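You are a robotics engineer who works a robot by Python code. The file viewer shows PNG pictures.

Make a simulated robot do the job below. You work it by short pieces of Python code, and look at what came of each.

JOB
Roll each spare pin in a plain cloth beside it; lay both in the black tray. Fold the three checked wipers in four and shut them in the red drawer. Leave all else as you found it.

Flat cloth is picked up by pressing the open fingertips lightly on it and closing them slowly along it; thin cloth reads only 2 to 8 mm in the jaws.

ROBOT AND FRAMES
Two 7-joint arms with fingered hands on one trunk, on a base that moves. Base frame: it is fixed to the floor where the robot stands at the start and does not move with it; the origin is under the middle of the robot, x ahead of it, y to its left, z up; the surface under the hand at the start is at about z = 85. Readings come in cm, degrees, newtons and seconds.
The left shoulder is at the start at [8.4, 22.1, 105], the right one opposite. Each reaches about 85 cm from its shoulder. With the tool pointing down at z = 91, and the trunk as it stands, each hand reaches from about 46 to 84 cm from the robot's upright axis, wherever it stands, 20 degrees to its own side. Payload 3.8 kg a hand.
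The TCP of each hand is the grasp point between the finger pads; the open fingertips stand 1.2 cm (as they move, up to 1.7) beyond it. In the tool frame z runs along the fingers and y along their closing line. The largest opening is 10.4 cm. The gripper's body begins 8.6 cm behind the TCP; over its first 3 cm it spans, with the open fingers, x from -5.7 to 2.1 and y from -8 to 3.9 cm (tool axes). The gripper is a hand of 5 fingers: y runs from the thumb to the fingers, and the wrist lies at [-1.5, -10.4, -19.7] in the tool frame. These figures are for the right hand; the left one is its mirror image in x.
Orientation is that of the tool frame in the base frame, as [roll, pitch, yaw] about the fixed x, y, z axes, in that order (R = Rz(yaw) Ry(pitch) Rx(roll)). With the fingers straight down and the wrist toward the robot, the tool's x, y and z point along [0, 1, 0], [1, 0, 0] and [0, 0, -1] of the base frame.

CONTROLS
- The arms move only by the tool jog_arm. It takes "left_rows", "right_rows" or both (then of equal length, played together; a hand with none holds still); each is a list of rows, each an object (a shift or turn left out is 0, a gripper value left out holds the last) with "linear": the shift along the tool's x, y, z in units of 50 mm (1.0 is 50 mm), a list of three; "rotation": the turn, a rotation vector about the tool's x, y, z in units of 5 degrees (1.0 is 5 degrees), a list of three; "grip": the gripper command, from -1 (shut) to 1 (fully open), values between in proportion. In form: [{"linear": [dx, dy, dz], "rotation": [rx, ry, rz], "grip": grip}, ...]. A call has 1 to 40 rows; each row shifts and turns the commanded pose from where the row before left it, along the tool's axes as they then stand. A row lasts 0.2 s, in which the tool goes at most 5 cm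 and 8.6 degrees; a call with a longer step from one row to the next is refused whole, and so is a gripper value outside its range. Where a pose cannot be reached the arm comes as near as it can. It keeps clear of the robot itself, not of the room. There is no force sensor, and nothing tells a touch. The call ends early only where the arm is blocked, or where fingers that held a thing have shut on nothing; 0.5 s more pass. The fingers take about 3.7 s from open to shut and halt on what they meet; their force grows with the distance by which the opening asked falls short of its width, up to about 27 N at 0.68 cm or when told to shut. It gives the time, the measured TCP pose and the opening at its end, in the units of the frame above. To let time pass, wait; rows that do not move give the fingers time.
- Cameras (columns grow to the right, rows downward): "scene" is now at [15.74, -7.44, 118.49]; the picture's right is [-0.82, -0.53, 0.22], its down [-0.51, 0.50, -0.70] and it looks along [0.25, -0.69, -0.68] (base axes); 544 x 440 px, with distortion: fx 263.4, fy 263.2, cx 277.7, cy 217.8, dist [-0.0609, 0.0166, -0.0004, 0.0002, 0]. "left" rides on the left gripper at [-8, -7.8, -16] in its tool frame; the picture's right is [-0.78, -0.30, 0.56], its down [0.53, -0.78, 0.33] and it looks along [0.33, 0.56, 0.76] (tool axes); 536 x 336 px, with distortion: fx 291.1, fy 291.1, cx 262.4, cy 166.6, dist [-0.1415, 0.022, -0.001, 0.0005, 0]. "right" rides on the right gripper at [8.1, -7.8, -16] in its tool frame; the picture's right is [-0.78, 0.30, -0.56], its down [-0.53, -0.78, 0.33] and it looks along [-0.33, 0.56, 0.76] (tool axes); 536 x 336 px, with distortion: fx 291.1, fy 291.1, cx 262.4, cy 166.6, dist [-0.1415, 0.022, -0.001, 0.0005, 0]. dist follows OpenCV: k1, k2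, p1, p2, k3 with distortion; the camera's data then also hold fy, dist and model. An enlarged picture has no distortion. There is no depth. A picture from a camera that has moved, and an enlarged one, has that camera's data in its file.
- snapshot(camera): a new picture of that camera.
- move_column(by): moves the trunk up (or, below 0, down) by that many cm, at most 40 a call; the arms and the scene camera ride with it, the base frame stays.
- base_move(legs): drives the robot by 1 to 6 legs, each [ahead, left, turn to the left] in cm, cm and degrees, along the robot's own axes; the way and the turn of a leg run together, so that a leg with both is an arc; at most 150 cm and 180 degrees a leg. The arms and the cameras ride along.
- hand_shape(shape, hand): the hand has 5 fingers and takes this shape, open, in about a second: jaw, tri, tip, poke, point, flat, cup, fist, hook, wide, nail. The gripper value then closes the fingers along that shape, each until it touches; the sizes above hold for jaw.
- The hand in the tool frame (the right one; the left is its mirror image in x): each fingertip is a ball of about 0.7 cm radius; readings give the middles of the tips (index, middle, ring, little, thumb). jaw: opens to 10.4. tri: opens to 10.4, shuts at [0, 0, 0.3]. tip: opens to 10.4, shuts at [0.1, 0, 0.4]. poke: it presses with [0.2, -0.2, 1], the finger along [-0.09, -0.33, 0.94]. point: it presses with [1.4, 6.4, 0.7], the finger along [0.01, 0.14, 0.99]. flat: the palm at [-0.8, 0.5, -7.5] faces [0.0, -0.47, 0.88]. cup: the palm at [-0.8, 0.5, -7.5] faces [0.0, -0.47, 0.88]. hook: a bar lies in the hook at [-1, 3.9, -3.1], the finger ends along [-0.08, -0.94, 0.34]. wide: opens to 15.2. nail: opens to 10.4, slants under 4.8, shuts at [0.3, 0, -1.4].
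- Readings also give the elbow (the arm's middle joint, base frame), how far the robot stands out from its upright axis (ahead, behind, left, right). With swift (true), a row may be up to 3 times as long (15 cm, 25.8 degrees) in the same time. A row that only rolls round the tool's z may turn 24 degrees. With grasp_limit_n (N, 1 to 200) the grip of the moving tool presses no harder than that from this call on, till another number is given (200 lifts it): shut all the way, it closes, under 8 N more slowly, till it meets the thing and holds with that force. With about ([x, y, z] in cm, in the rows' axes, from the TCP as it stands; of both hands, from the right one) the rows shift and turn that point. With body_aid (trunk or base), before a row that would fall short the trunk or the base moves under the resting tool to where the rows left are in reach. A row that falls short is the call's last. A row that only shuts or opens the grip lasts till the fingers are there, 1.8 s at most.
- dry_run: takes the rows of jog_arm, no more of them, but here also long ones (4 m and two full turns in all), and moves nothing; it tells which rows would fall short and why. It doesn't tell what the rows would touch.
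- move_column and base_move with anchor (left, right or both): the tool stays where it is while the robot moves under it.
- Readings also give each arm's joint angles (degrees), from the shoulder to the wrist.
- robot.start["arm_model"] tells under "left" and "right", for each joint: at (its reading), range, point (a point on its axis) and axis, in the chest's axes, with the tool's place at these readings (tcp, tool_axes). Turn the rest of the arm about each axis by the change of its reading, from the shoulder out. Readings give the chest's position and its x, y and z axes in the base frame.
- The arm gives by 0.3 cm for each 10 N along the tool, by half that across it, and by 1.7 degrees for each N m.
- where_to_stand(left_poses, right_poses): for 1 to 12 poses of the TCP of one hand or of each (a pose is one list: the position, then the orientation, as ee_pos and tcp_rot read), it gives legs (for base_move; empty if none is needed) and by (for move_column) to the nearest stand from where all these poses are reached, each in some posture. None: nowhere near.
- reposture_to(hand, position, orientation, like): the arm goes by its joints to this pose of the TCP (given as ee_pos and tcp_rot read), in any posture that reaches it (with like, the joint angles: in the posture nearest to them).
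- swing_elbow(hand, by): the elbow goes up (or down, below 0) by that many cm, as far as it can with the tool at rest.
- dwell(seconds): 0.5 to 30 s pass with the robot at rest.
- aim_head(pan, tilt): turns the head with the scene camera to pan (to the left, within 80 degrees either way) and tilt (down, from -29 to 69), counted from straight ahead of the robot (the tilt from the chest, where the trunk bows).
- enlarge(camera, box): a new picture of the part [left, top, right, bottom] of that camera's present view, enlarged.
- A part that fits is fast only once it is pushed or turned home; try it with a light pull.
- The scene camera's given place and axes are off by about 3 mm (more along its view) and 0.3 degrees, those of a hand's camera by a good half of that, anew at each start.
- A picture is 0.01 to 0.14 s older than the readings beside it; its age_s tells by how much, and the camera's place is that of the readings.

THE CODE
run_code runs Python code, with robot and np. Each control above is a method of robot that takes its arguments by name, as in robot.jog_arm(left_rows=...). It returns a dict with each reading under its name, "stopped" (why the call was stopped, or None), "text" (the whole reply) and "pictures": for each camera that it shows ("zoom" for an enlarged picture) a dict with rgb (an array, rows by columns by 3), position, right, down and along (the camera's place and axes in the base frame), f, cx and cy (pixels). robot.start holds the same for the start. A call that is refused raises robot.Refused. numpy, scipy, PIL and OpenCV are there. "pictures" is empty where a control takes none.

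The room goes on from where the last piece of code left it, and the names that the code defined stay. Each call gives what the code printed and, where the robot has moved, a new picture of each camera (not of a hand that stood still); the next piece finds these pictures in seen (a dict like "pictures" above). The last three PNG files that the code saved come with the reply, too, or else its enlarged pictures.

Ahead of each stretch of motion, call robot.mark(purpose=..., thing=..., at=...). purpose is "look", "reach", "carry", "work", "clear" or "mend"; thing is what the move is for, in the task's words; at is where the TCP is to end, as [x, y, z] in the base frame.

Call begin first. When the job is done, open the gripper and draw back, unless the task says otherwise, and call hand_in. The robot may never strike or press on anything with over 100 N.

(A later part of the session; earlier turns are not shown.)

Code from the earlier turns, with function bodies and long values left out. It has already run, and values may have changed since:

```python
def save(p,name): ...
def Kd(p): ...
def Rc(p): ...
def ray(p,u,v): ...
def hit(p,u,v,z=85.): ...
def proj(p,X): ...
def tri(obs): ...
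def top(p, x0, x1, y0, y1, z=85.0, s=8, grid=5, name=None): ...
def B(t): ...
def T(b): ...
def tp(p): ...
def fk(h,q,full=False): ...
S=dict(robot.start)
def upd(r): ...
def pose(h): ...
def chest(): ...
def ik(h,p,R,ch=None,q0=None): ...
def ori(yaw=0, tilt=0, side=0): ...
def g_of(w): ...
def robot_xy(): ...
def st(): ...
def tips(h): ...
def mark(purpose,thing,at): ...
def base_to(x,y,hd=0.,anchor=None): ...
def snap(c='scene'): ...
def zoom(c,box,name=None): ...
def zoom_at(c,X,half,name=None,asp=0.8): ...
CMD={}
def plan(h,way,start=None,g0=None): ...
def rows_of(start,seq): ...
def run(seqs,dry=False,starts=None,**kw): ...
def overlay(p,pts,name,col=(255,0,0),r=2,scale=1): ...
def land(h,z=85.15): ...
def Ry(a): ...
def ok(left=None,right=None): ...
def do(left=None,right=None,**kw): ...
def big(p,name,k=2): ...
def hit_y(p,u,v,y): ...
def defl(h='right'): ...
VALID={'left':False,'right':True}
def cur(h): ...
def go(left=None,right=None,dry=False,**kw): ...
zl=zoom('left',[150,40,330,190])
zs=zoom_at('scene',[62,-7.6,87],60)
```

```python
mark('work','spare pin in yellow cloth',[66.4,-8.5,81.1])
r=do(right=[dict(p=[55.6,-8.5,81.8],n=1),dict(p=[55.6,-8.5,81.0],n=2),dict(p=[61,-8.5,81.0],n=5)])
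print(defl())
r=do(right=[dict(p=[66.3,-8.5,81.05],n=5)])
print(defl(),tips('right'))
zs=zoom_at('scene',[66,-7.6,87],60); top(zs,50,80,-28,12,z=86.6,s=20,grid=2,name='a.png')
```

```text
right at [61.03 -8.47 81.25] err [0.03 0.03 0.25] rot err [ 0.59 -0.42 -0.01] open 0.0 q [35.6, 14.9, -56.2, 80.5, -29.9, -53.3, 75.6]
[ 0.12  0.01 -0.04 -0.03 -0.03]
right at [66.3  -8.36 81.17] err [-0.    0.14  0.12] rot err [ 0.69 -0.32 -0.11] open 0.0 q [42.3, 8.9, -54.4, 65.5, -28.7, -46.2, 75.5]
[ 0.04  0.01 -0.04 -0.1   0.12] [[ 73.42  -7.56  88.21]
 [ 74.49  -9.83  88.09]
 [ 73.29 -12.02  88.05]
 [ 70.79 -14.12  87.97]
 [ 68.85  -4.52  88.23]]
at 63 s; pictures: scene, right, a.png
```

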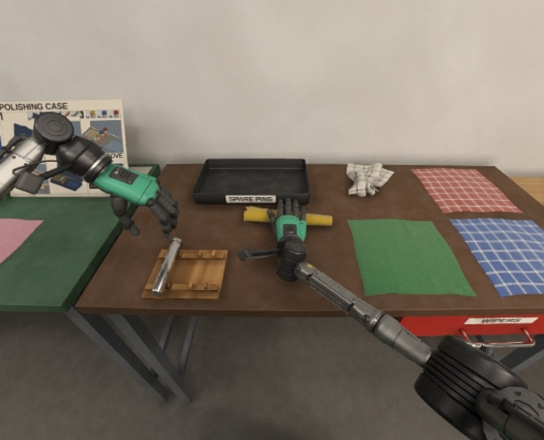

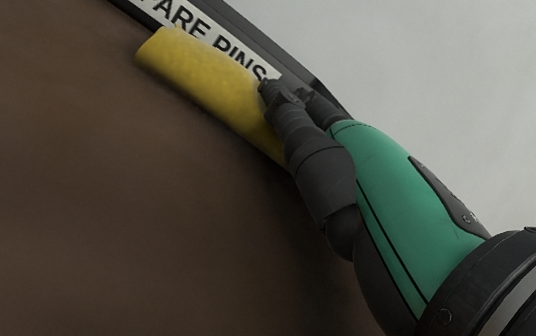

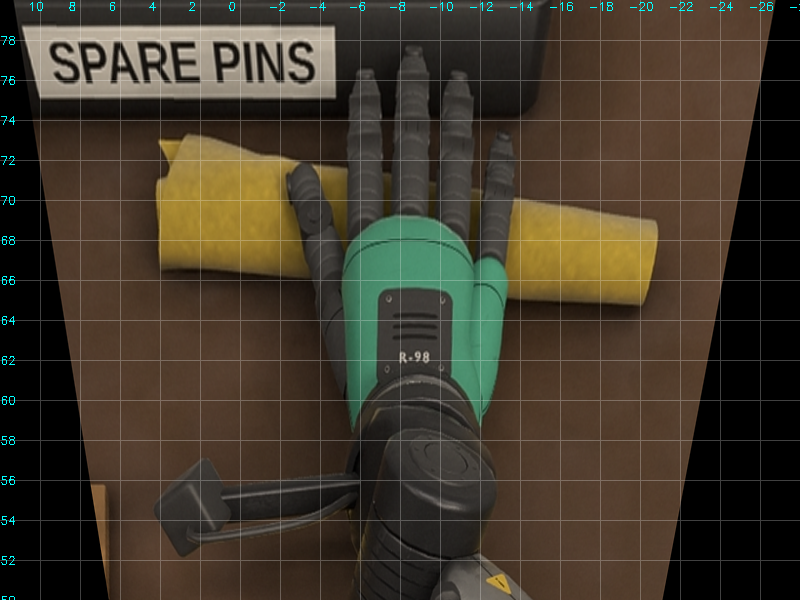

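```python
mark('reach','yellow roll',[68,-8.7,86.7])
r=do(right=[dict(p=[66,-8.5,84],n=2),dict(p=[66.5,-8.7,94],R=ori(-5,15),n=4)])
r=upd(robot.hand_shape(shape='jaw',hand='right')); CMD['right_g']=1.0
r=do(right=[dict(p=[67.8,-8.7,91],R=ori(-5,10),w=6,n=8)])
zs=zoom_at('scene',[66,-7.6,87],60); top(zs,50,80,-28,12,z=86.6,s=20,grid=2,name='a.png')
top(snap('right'),50,80,-28,12,z=86.6,s=20,grid=2,name='b.png')
```

```text
right at [66.47 -8.66 94.02] err [-0.03  0.04  0.02] rot err [ 0.38 -0.23 -0.11] open 0.0 q [55.2, 8.9, -48.0, 75.5, 2.1, -70.9, 51.3]
right at [67.86 -8.72 90.99] err [ 0.06 -0.02 -0.01] rot err [ 0.5  -0.04 -0.11] open 5.54 q [57.4, 5.4, -46.9, 64.6, 5.8, -67.4, 48.2]
at 68 s; pictures: scene, right, a.png, b.png
```

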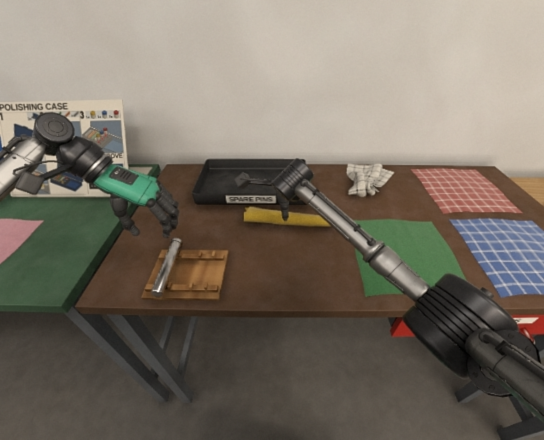

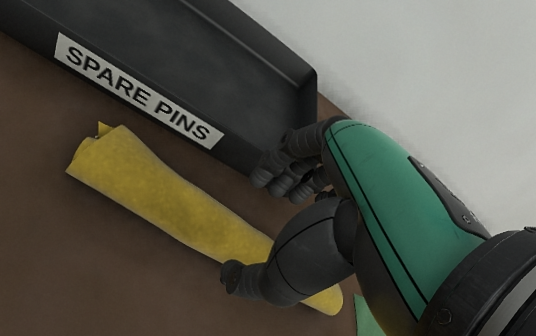

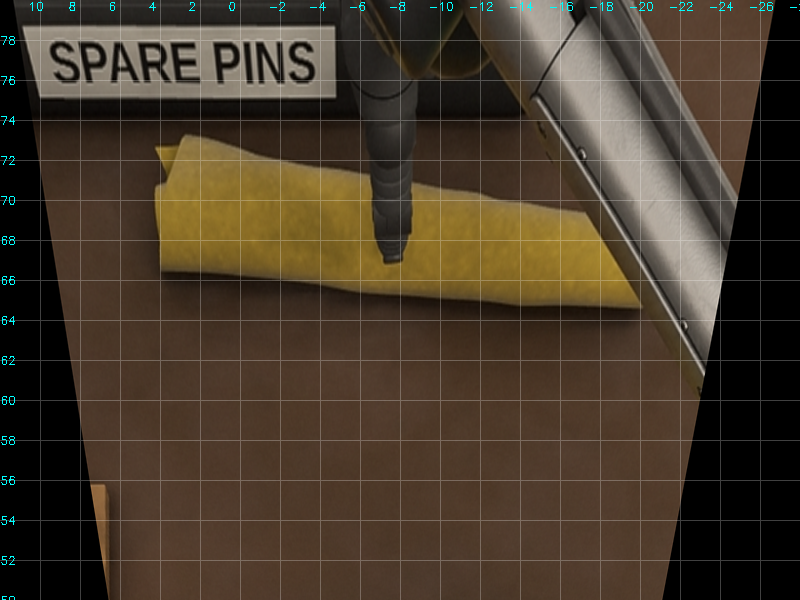

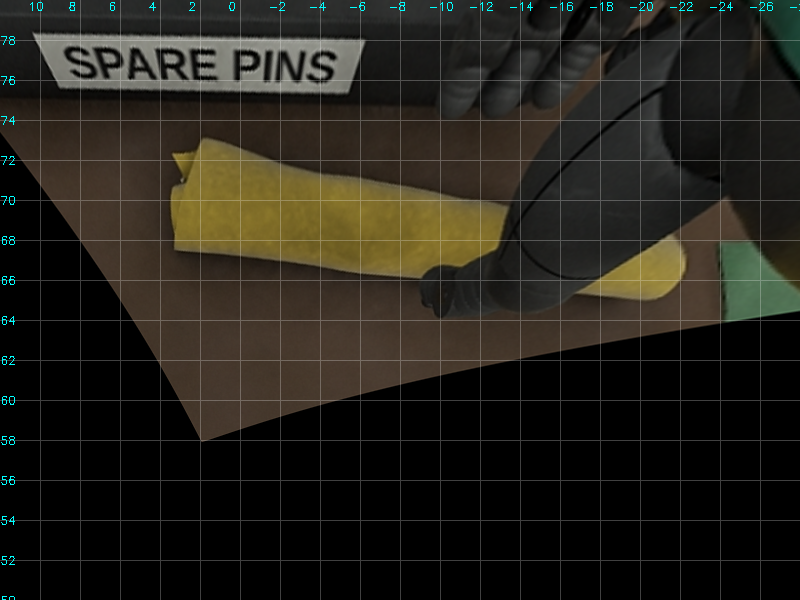

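```python
r=do(right=[dict(p=[68.2,-8.9,88.5],R=ori(-6,3),n=2),dict(p=[68.2,-8.9,86.5],n=2),dict(w=3.2,n=2),dict(w=0.8,n=1)])
print(S['right_fingertips'])
mark('carry','yellow roll',[88.5,1.5,87])
r=do(right=[dict(p=[68.2,-8.9,88],n=2),dict(p=[68.2,-8.5,94],R=ori(-2,6),n=3)])
print(S['right_fingertips'])
zs=zoom_at('scene',[68,-7.6,93],55); big(zs,'b.png')
```

```text
right at [68.25 -8.93 86.6 ] err [ 0.05 -0.03  0.1 ] rot err [ 0.3  -0.03 -0.01] open 2.45 q [60.0, 0.6, -45.6, 50.3, 9.5, -63.9, 44.9]
[[0.62, 2.17, 0.44], [-1.08, 2.07, 0.38], [-2.66, 2.02, 0.07], [-4.23, 1.71, -1.2], [0.08, -1.93, 0.2]]
right at [68.32 -8.52 93.98] err [ 0.12 -0.02 -0.02] rot err [ 0.31  0.19 -0.01] open 0.9 q [61.7, 3.6, -43.5, 61.6, 11.9, -70.8, 40.0]
[[0.51, 1.33, 0.44], [-1.02, 1.04, 0.27], [-2.7, 1.08, -0.11], [-4.32, 1.05, -1.23], [0.18, -0.2, -0.07]]
at 73 s; pictures: scene, right, b.png
```

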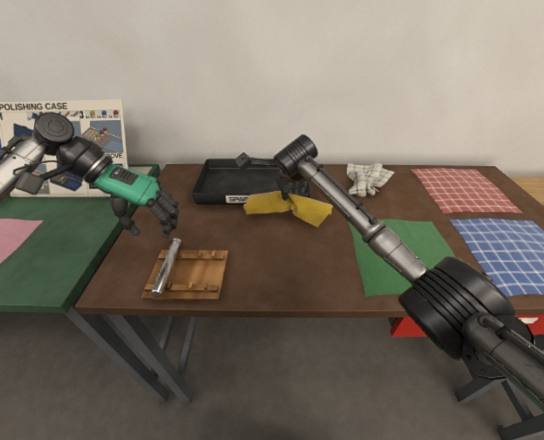

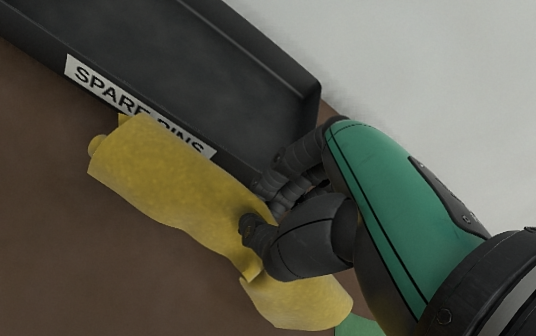

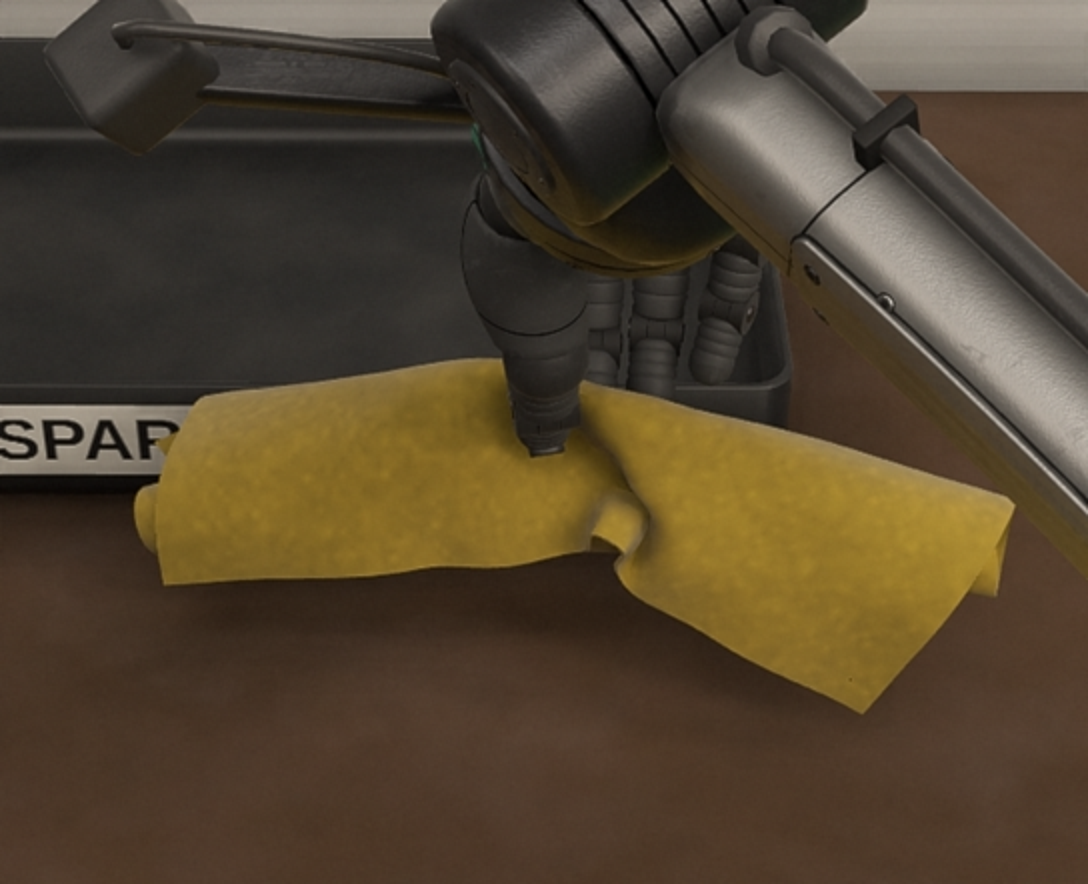

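```python
l=snap('left'); big(l,'a.png')
zr=zoom('right',[60,90,380,336]); big(zr,'b.png')
print(proj(l,pose('right')[0]))
```

```text
[139.84 126.34]
at 75 s; pictures: a.png, b.png
```

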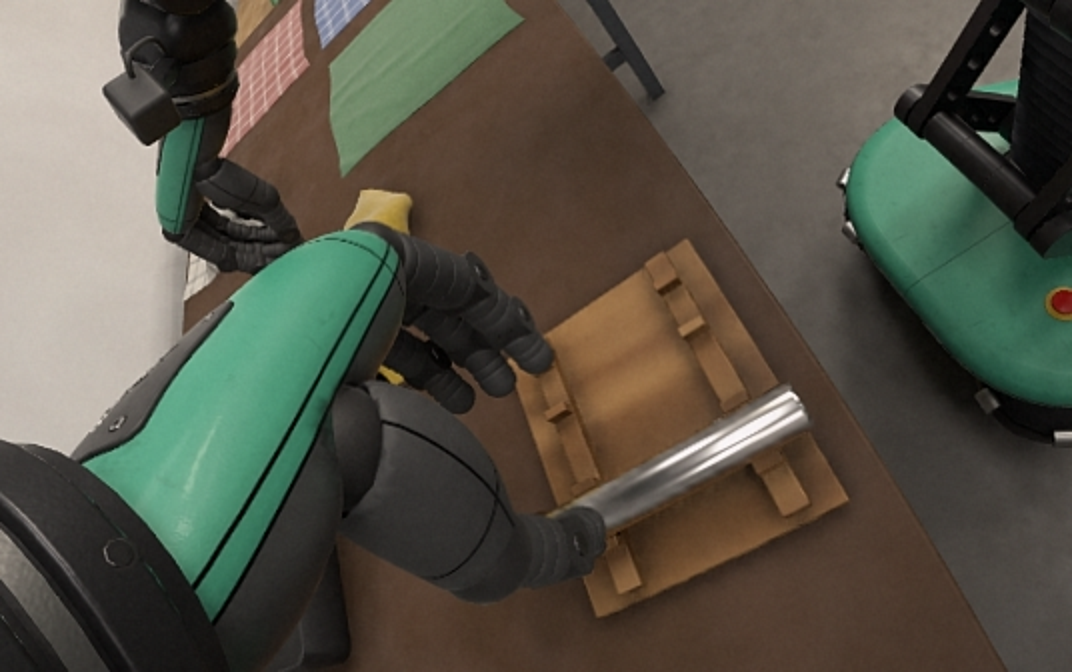

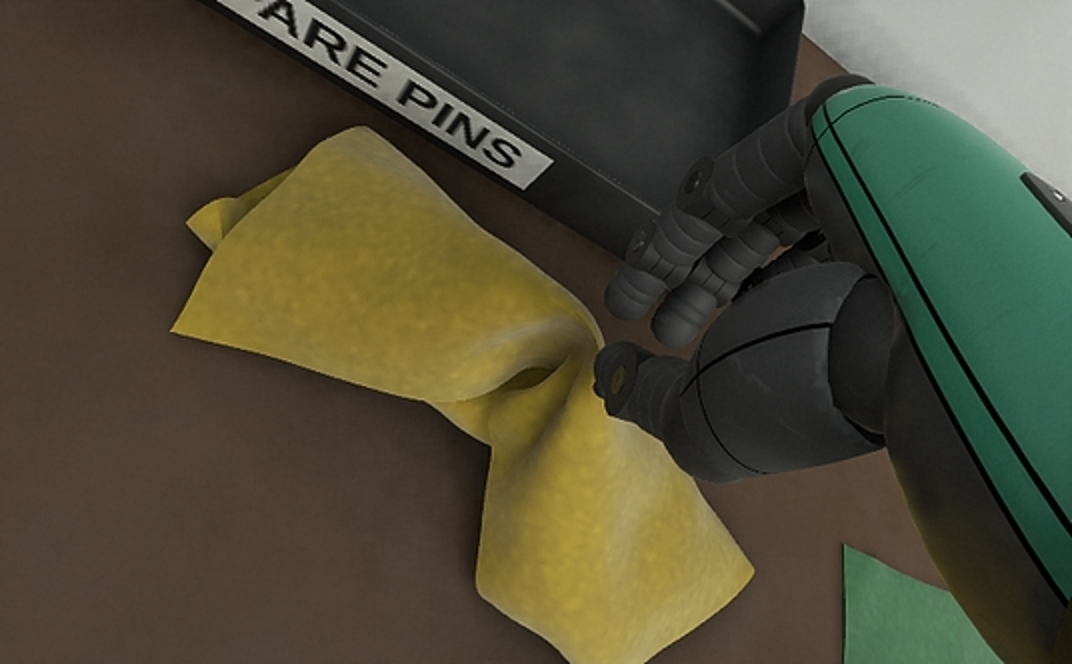

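```python
zs=zoom_at('scene',[68,-7.6,87],55); big(zs,'b.png')
top(snap('right'),54,80,-28,12,z=86.6,s=20,grid=2,name='a.png')
top(zs,54,80,-28,12,z=86.6,s=20,grid=2,name='c.png')
```

```text
at 75 s; pictures: b.png, a.png, c.png
```

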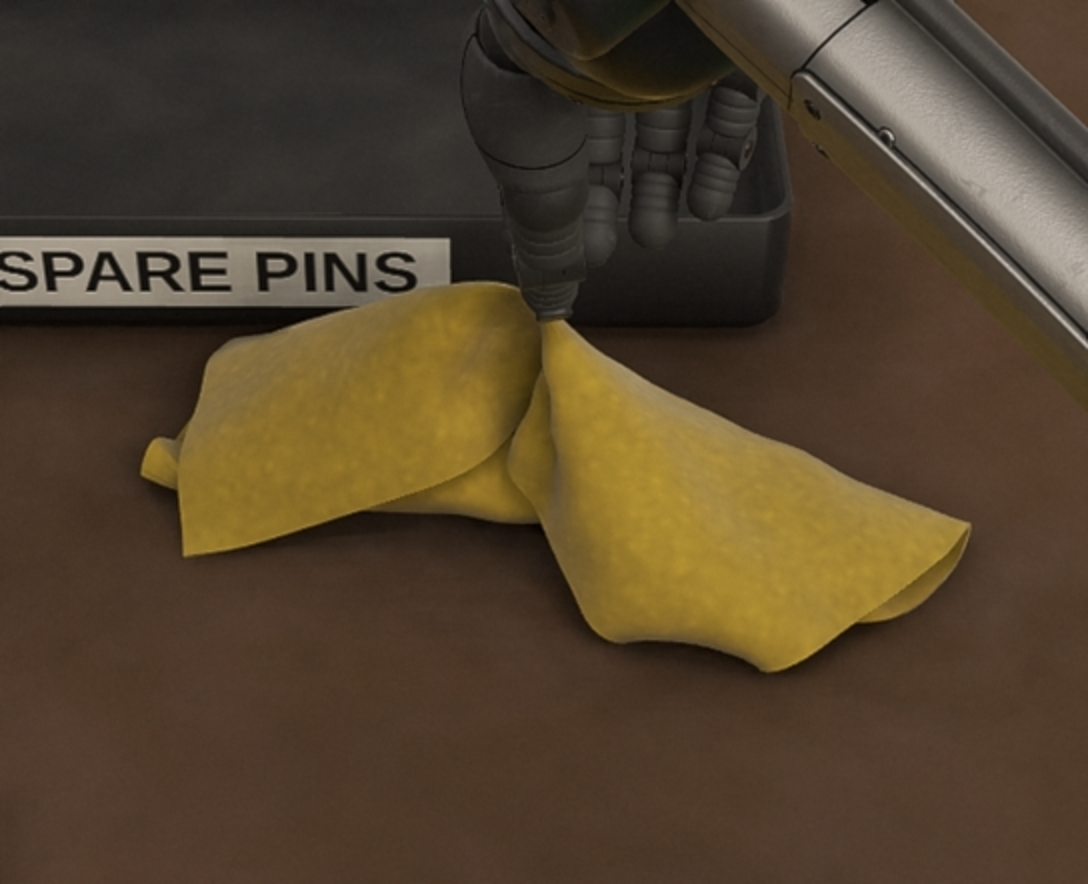

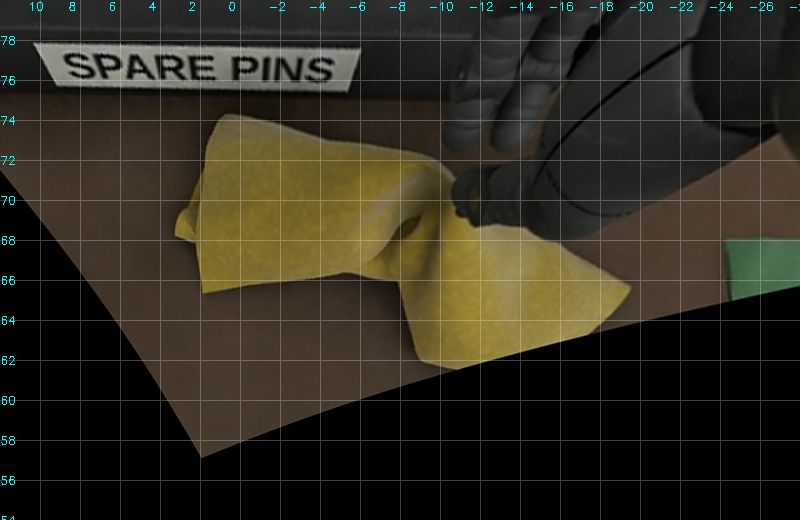

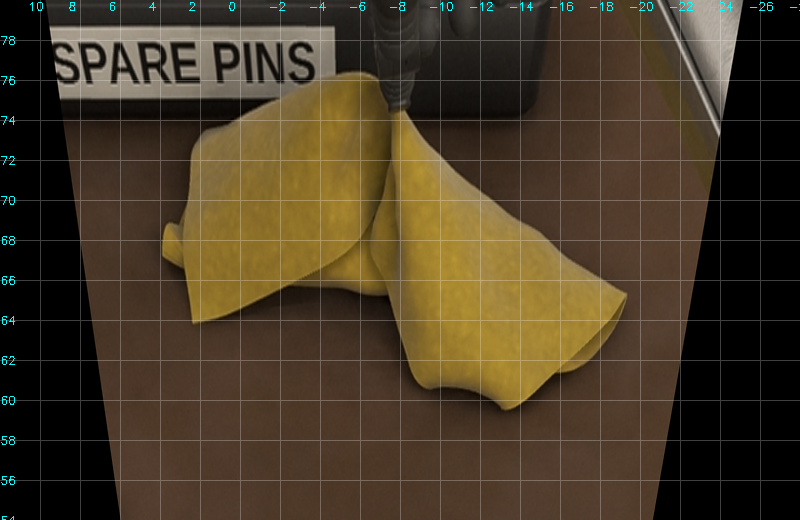

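```python
mark('mend','yellow roll',[67.9,-8.8,85.9])
r=do(right=[dict(p=[67.9,-8.8,93.5],R=ori(-6,2),w=5,n=7),dict(p=[67.9,-8.8,87],w=7,n=5),dict(p=[67.9,-8.8,85.85],n=2)])
print(tips('right'))
zs=zoom_at('scene',[68,-7.6,87],55); big(zs,'b.png')
```

```text
right at [67.96 -8.79 86.16] err [0.06 0.01 0.31] rot err [0.21 0.08 0.09] open 6.84 q [60.4, 0.2, -45.9, 49.2, 10.5, -64.2, 44.6]
[[ 72.21  -8.62  85.84]
 [ 72.07 -10.22  85.87]
 [ 71.95 -11.9   86.28]
 [ 71.53 -13.39  87.44]
 [ 63.68  -8.31  85.69]]
at 78 s; pictures: scene, right, b.png
```

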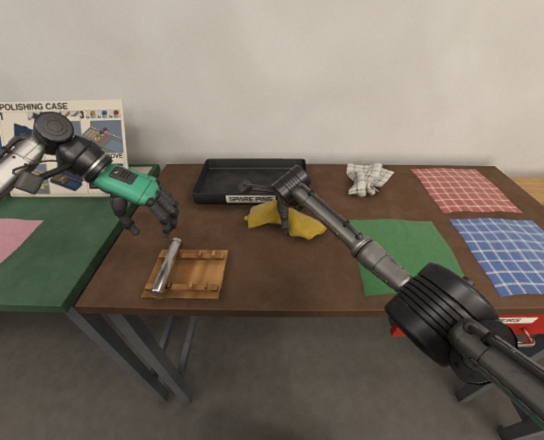

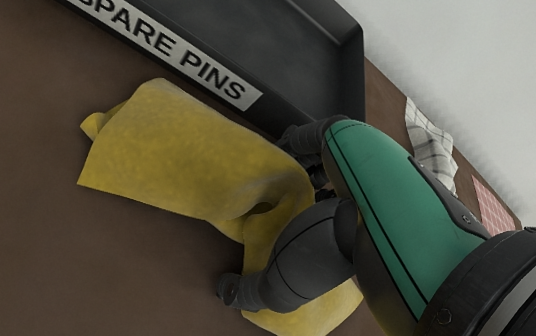

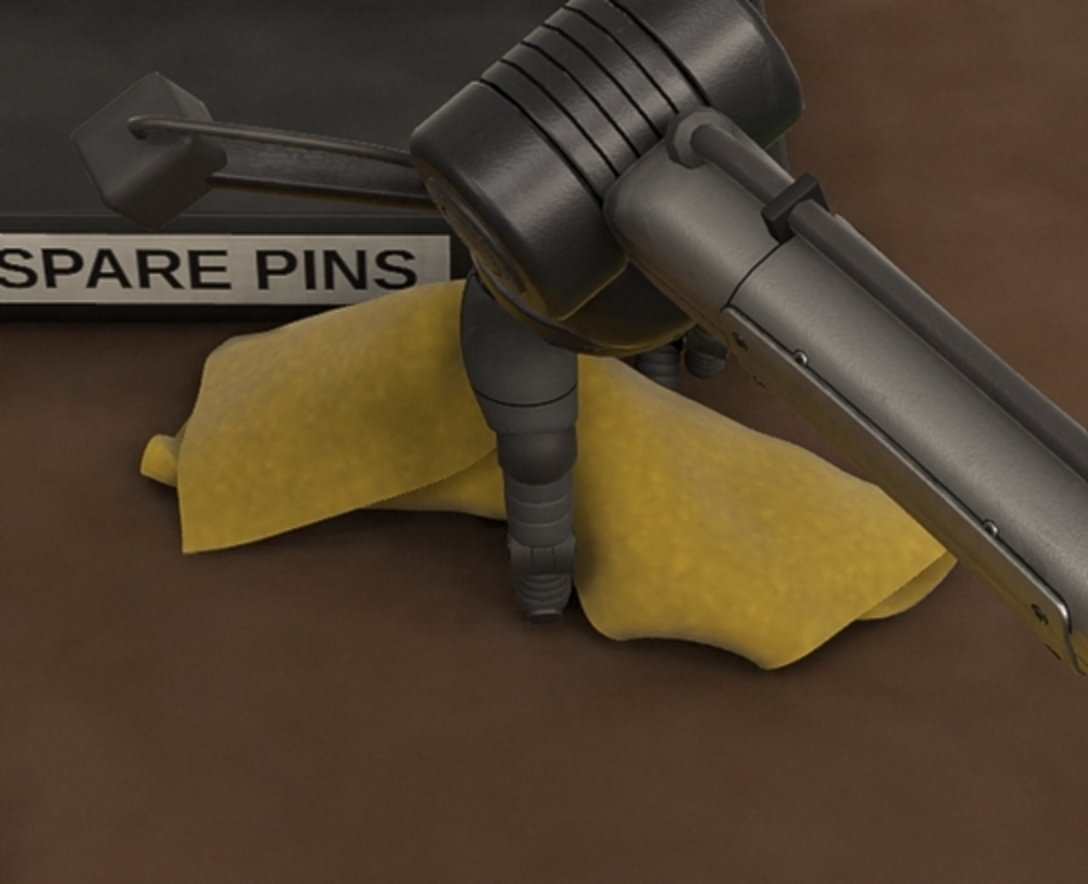

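```python
r=do(right=[dict(p=[67.9,-8.8,86.08],R=ori(-6,1),w=6.4,n=1),dict(w=3.2,n=7),dict(w=0,n=1)])
print(S['right_fingertips'])
r=do(right=[dict(p=[67.9,-8.8,87.1],n=3),dict(n=2)])
print(S['right_fingertips'])
zs=zoom_at('scene',[68,-7.6,87],55); big(zs,'b.png')
```

```text
right at [68.02 -8.92 86.04] err [ 0.12 -0.12 -0.04] rot err [0.12 0.19 0.09] open 1.37 q [60.8, 0.0, -45.5, 48.4, 11.3, -64.7, 43.7]
[[0.52, 1.37, 0.3], [-1.14, 1.07, 0.21], [-2.74, 1.05, -0.01], [-4.15, 1.38, -1.22], [0.17, 0.18, -0.27]]
right at [67.91 -8.82 87.06] err [ 0.01 -0.02 -0.04] rot err [ 0.3  -0.03  0.09] open 0.9 q [60.8, 0.5, -45.2, 50.6, 11.4, -66.2, 43.7]
[[0.7, 1.27, 0.21], [-1.09, 0.75, 0.15], [-2.86, 0.77, 0.02], [-4.23, 1.15, -1.15], [0.17, -0.04, -0.15]]
at 86 s; pictures: scene, right, b.png
```

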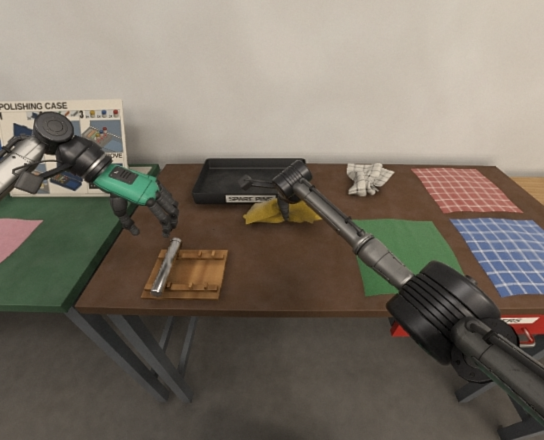

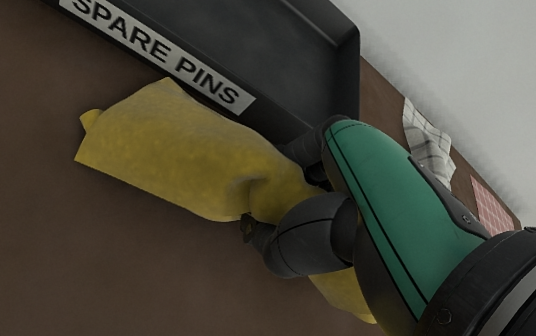

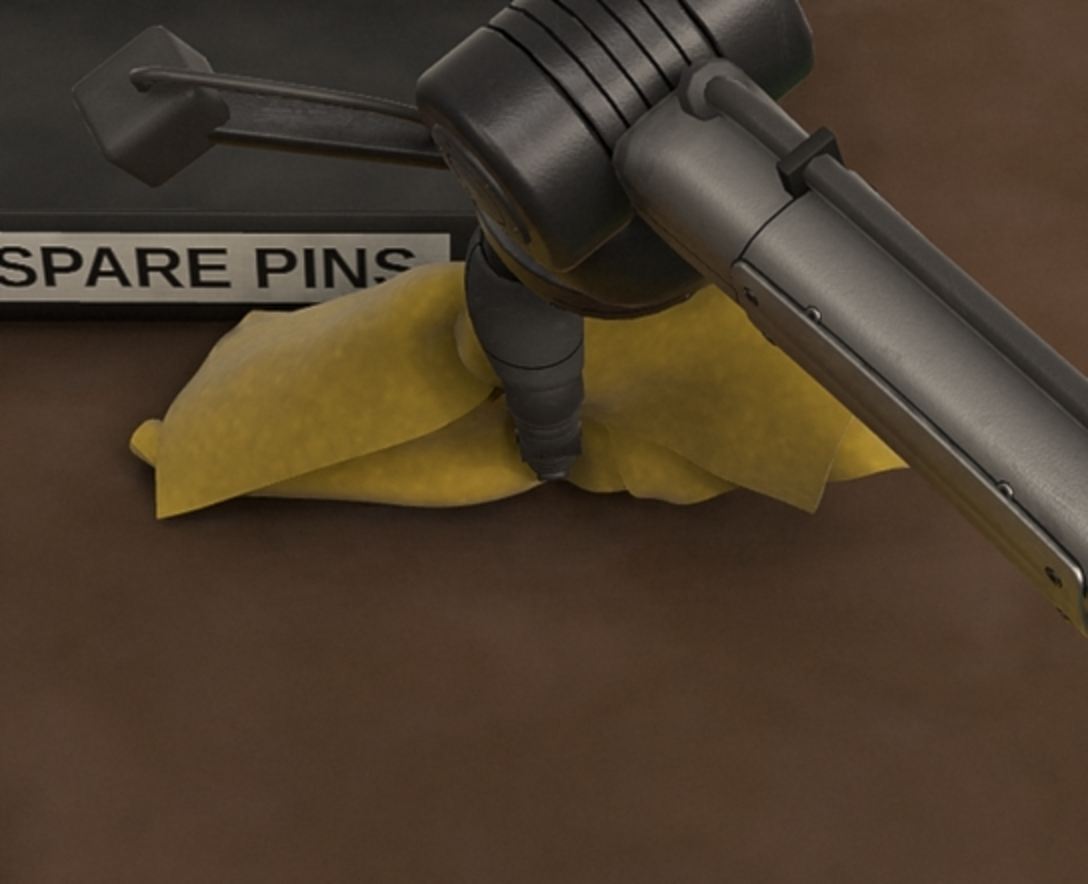

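```python
zr=zoom('right',[50,60,390,336]); big(zr,'a.png')
zl=zoom('left',[60,40,260,230]); big(zl,'b.png')
zs=zoom_at('scene',[68,-7.6,87],50); big(zs,'c.png')
```

```text
at 86 s; pictures: a.png, b.png, c.png
```

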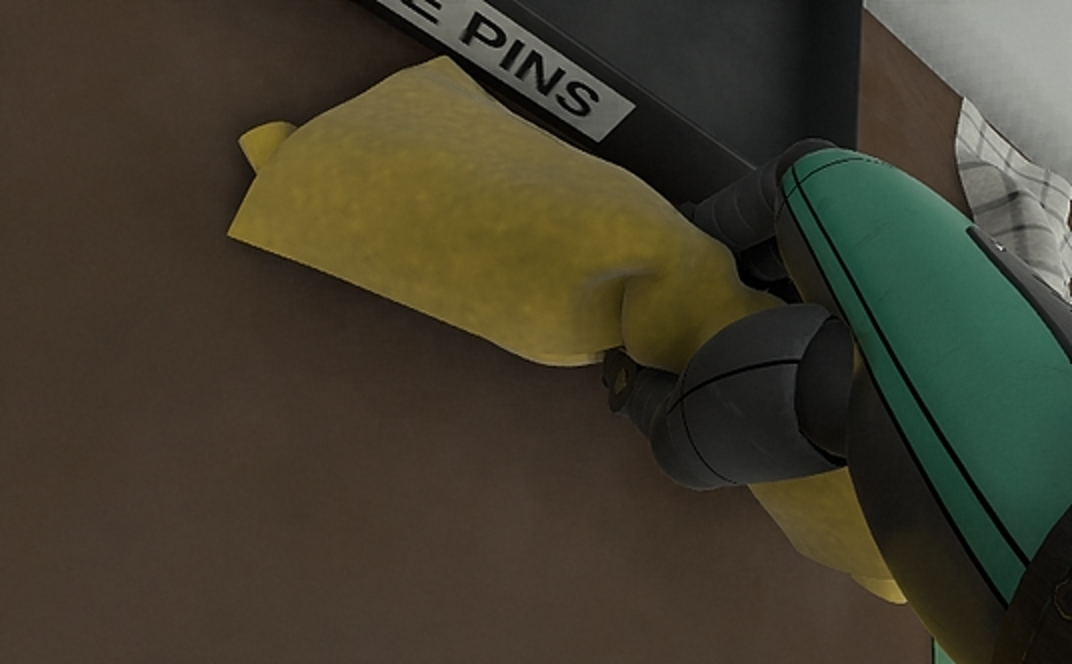

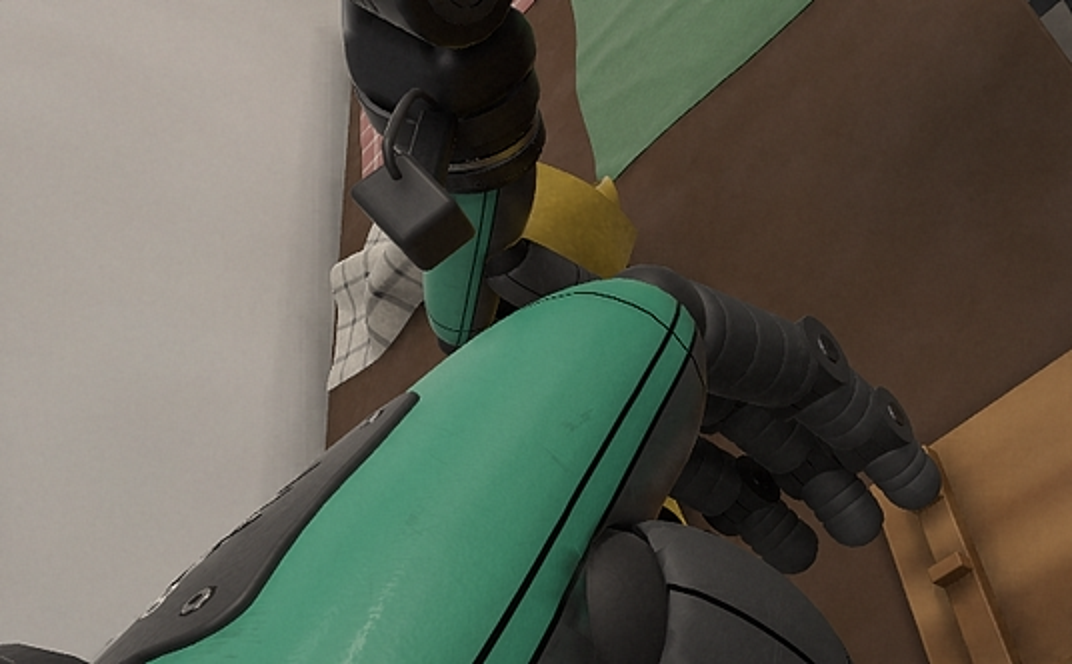

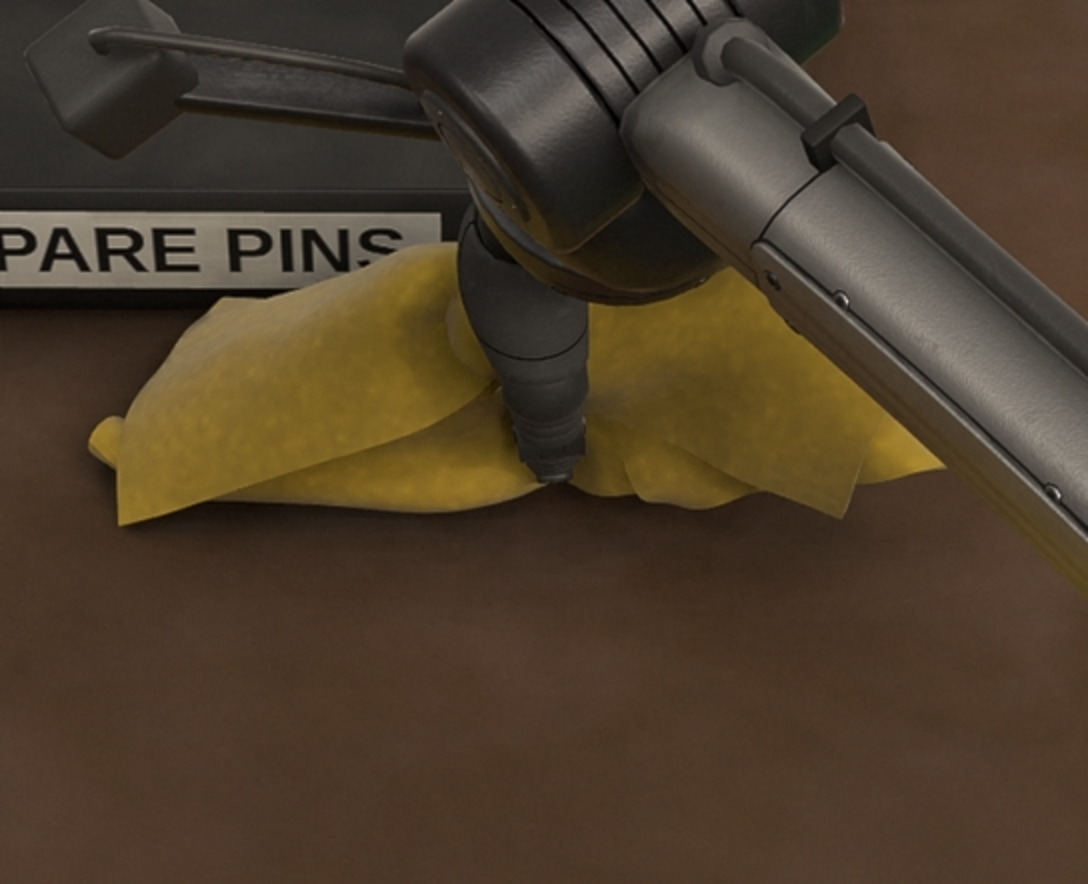

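```python
mark('mend','yellow roll',[52,-8.8,86.1])
r=do(right=[dict(p=[66.5,-8.8,87.1],R=ori(-5,1),n=2),dict(p=[53.5,-8.8,87.0],R=ori(2,1),v=1.8),dict(p=[52,-8.8,86.15],n=3)])
print(S['right_fingertips'])
zs=zoom_at('scene',[53,-7.6,87],60); big(zs,'c.png')
zl=zoom('left',[140,0,360,200]); big(zl,'b.png')
```

```text
right at [52.07 -8.83 86.29] err [ 0.07 -0.03  0.14] rot err [ 0.2   0.01 -0.11] open 0.76 q [38.4, 18.7, -48.4, 100.4, 9.6, -82.6, 48.3]
[[0.7, 1.27, 0.21], [-0.97, 0.82, 0.26], [-2.77, 0.71, 0.04], [-4.33, 0.97, -1.21], [0.17, -0.04, -0.15]]
at 89 s; pictures: scene, right, c.png, b.png
```

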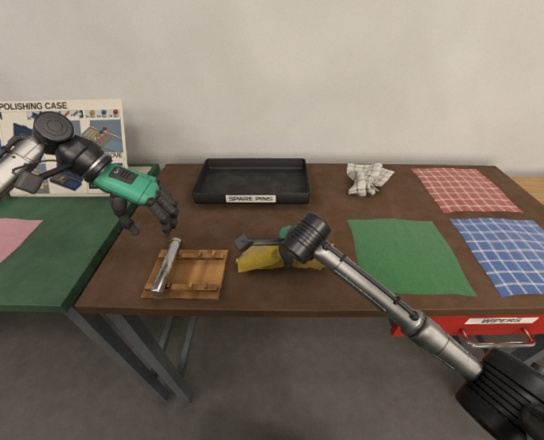

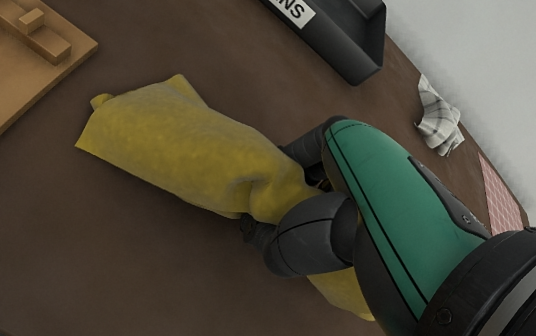

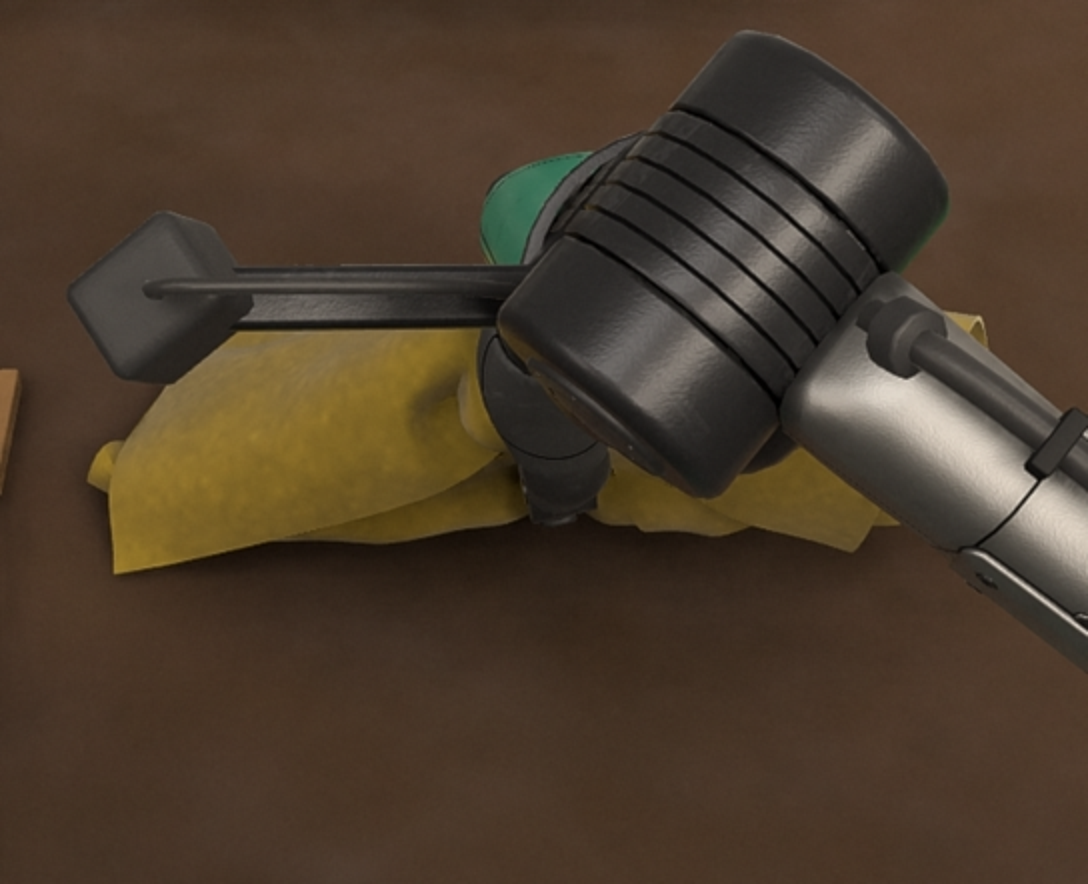

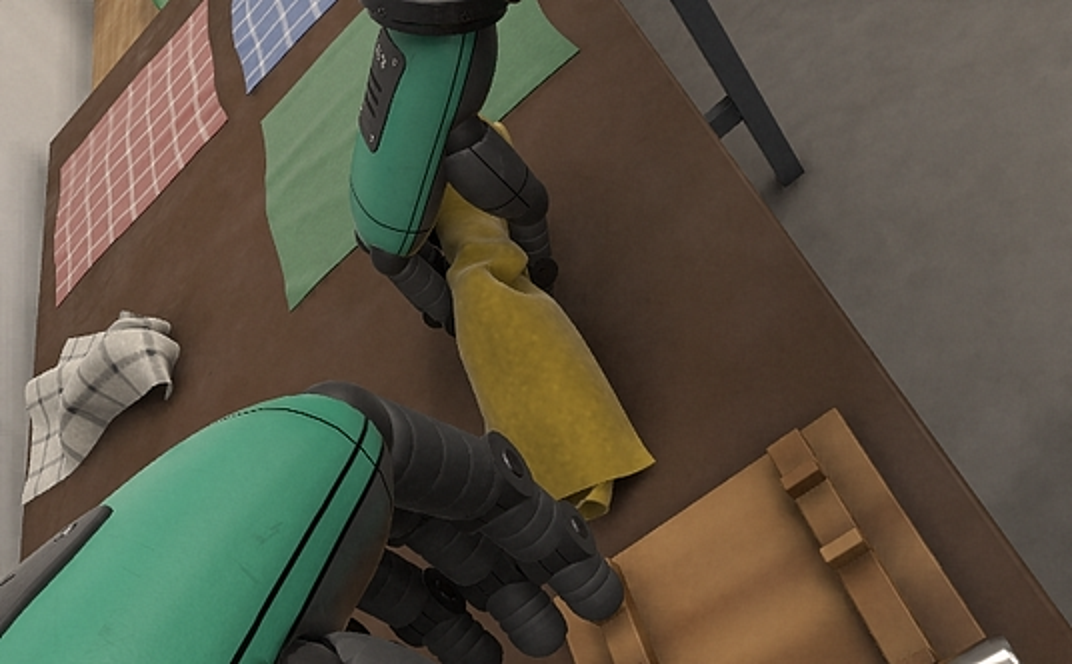

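```python
r=do(right=[dict(p=[52,-8.8,86.25],w=1.0,n=1),dict(w=4.2,n=9),dict(p=[52,-8.8,88],w=6,n=4),dict(p=[51.5,-8.8,94],w=7.5,R=ori(2,5),n=3),dict(p=[45,-8,94],R=ori(0,30),w=10.4,n=5)])
r=upd(robot.hand_shape(shape='flat',hand='right')); CMD['right_g']=1.0
zs=zoom_at('scene',[53,-7.6,87],60); big(zs,'c.png')
zl=zoom('left',[140,40,380,280]); big(zl,'b.png')
zr=zoom('right',[60,60,380,300]); big(zr,'a.png')
```

```text
right at [45.01 -8.   94.09] err [ 0.01 -0.    0.09] rot err [0.2  0.1  0.09] open 10.4 q [28.9, 28.0, -60.5, 127.6, -25.2, -84.1, 64.5]
at 96 s; pictures: scene, right, c.png, b.png, a.png
```

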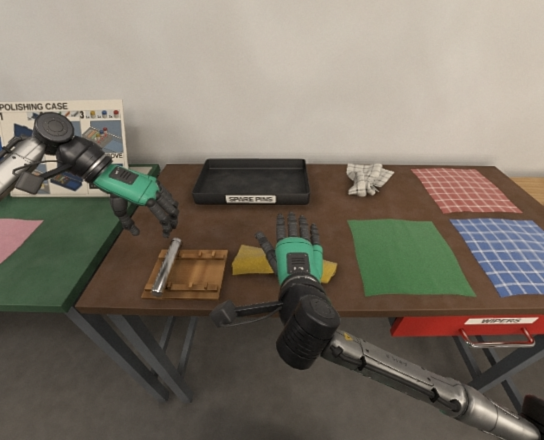

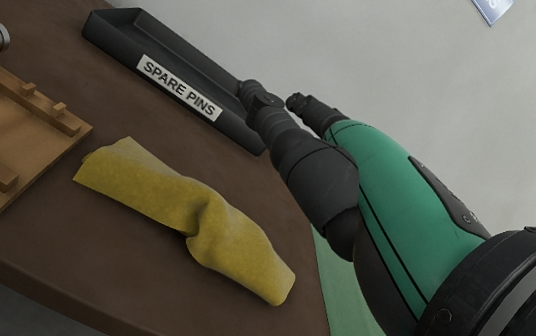

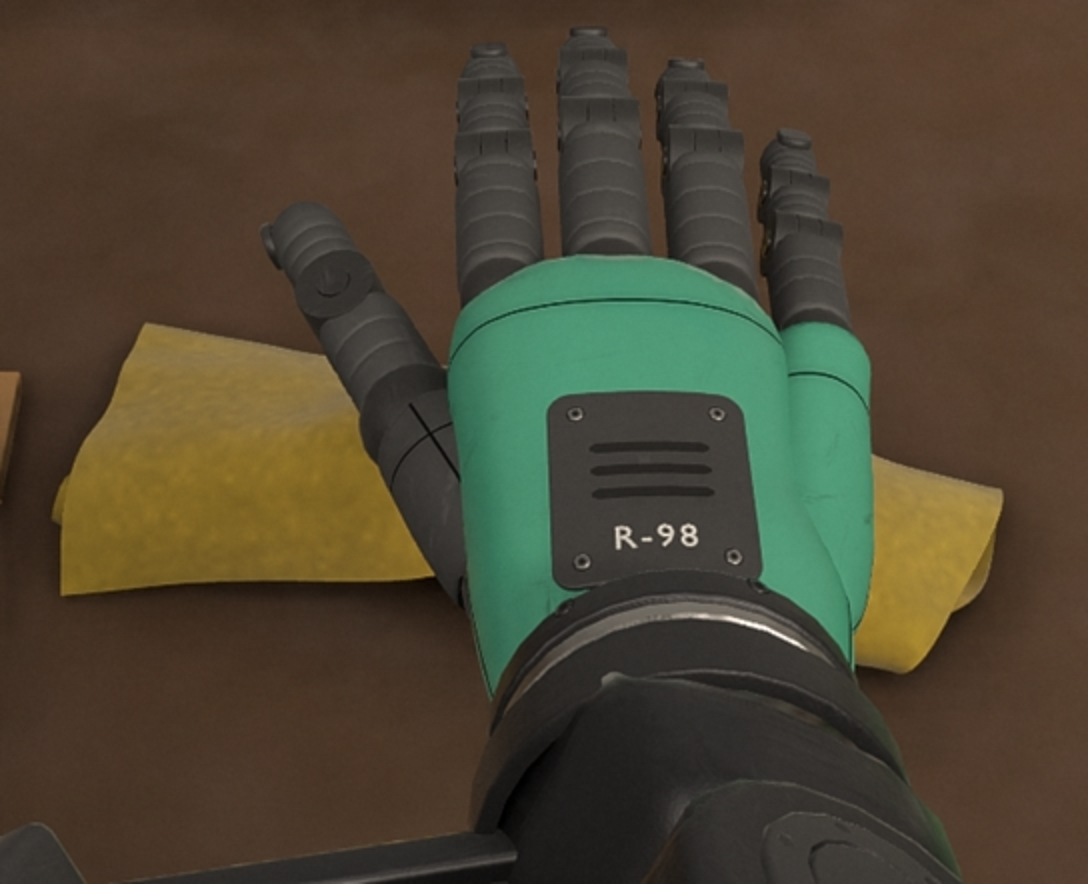

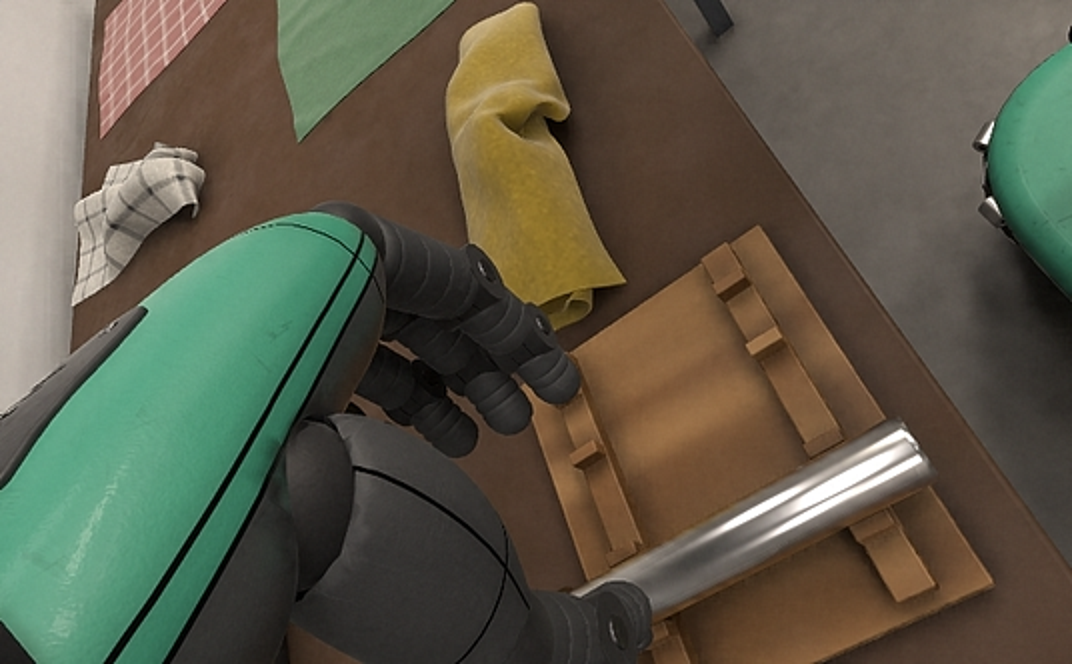

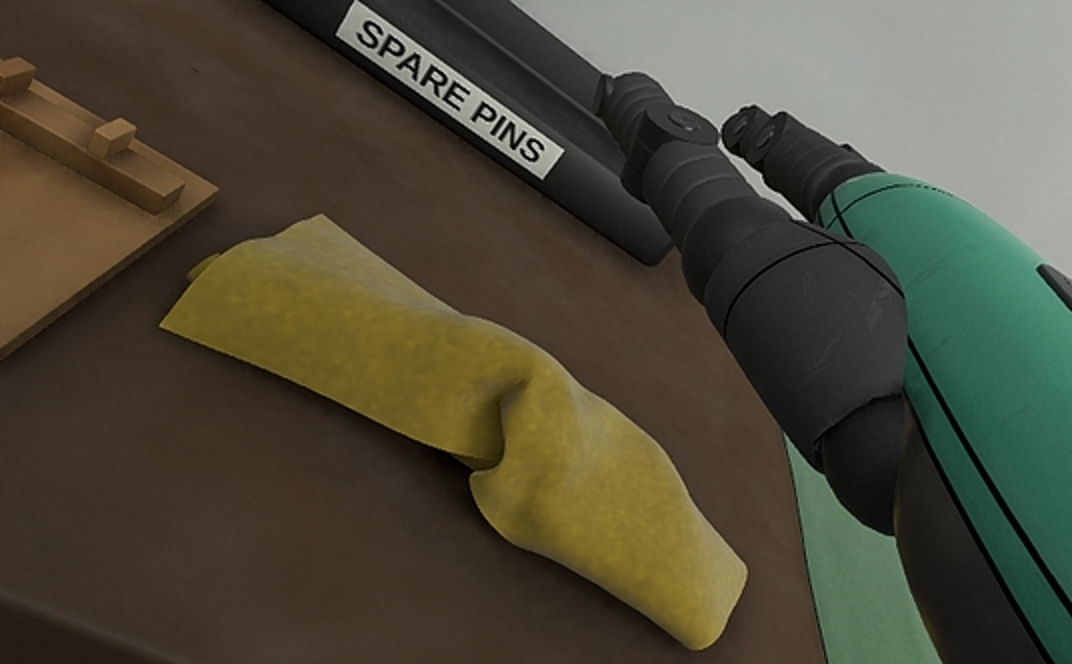

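```python
top(zr,42,66,-28,12,z=86.3,s=20,grid=2,name='a.png')
mark('mend','yellow roll',[57,-7.5,80.9])
r=do(right=[dict(p=[46.3,-7.5,83.5],R=ori(-2,30),v=3.5),dict(p=[46.3,-7.5,80.85],n=4)])
print(defl())
zl=zoom('left',[140,40,380,280]); big(zl,'b.png')
zs=zoom_at('scene',[53,-7.6,87],60); big(zs,'c.png')
```

```text
right at [46.36 -7.45 81.  ] err [0.06 0.05 0.15] rot err [-0.01 -0.2   0.09] open 0.0 q [24.2, 25.7, -66.9, 107.0, -37.7, -71.2, 80.8]
[0.04 0.02 0.07 0.   0.  ]
at 99 s; pictures: scene, right, a.png, b.png, c.png
```

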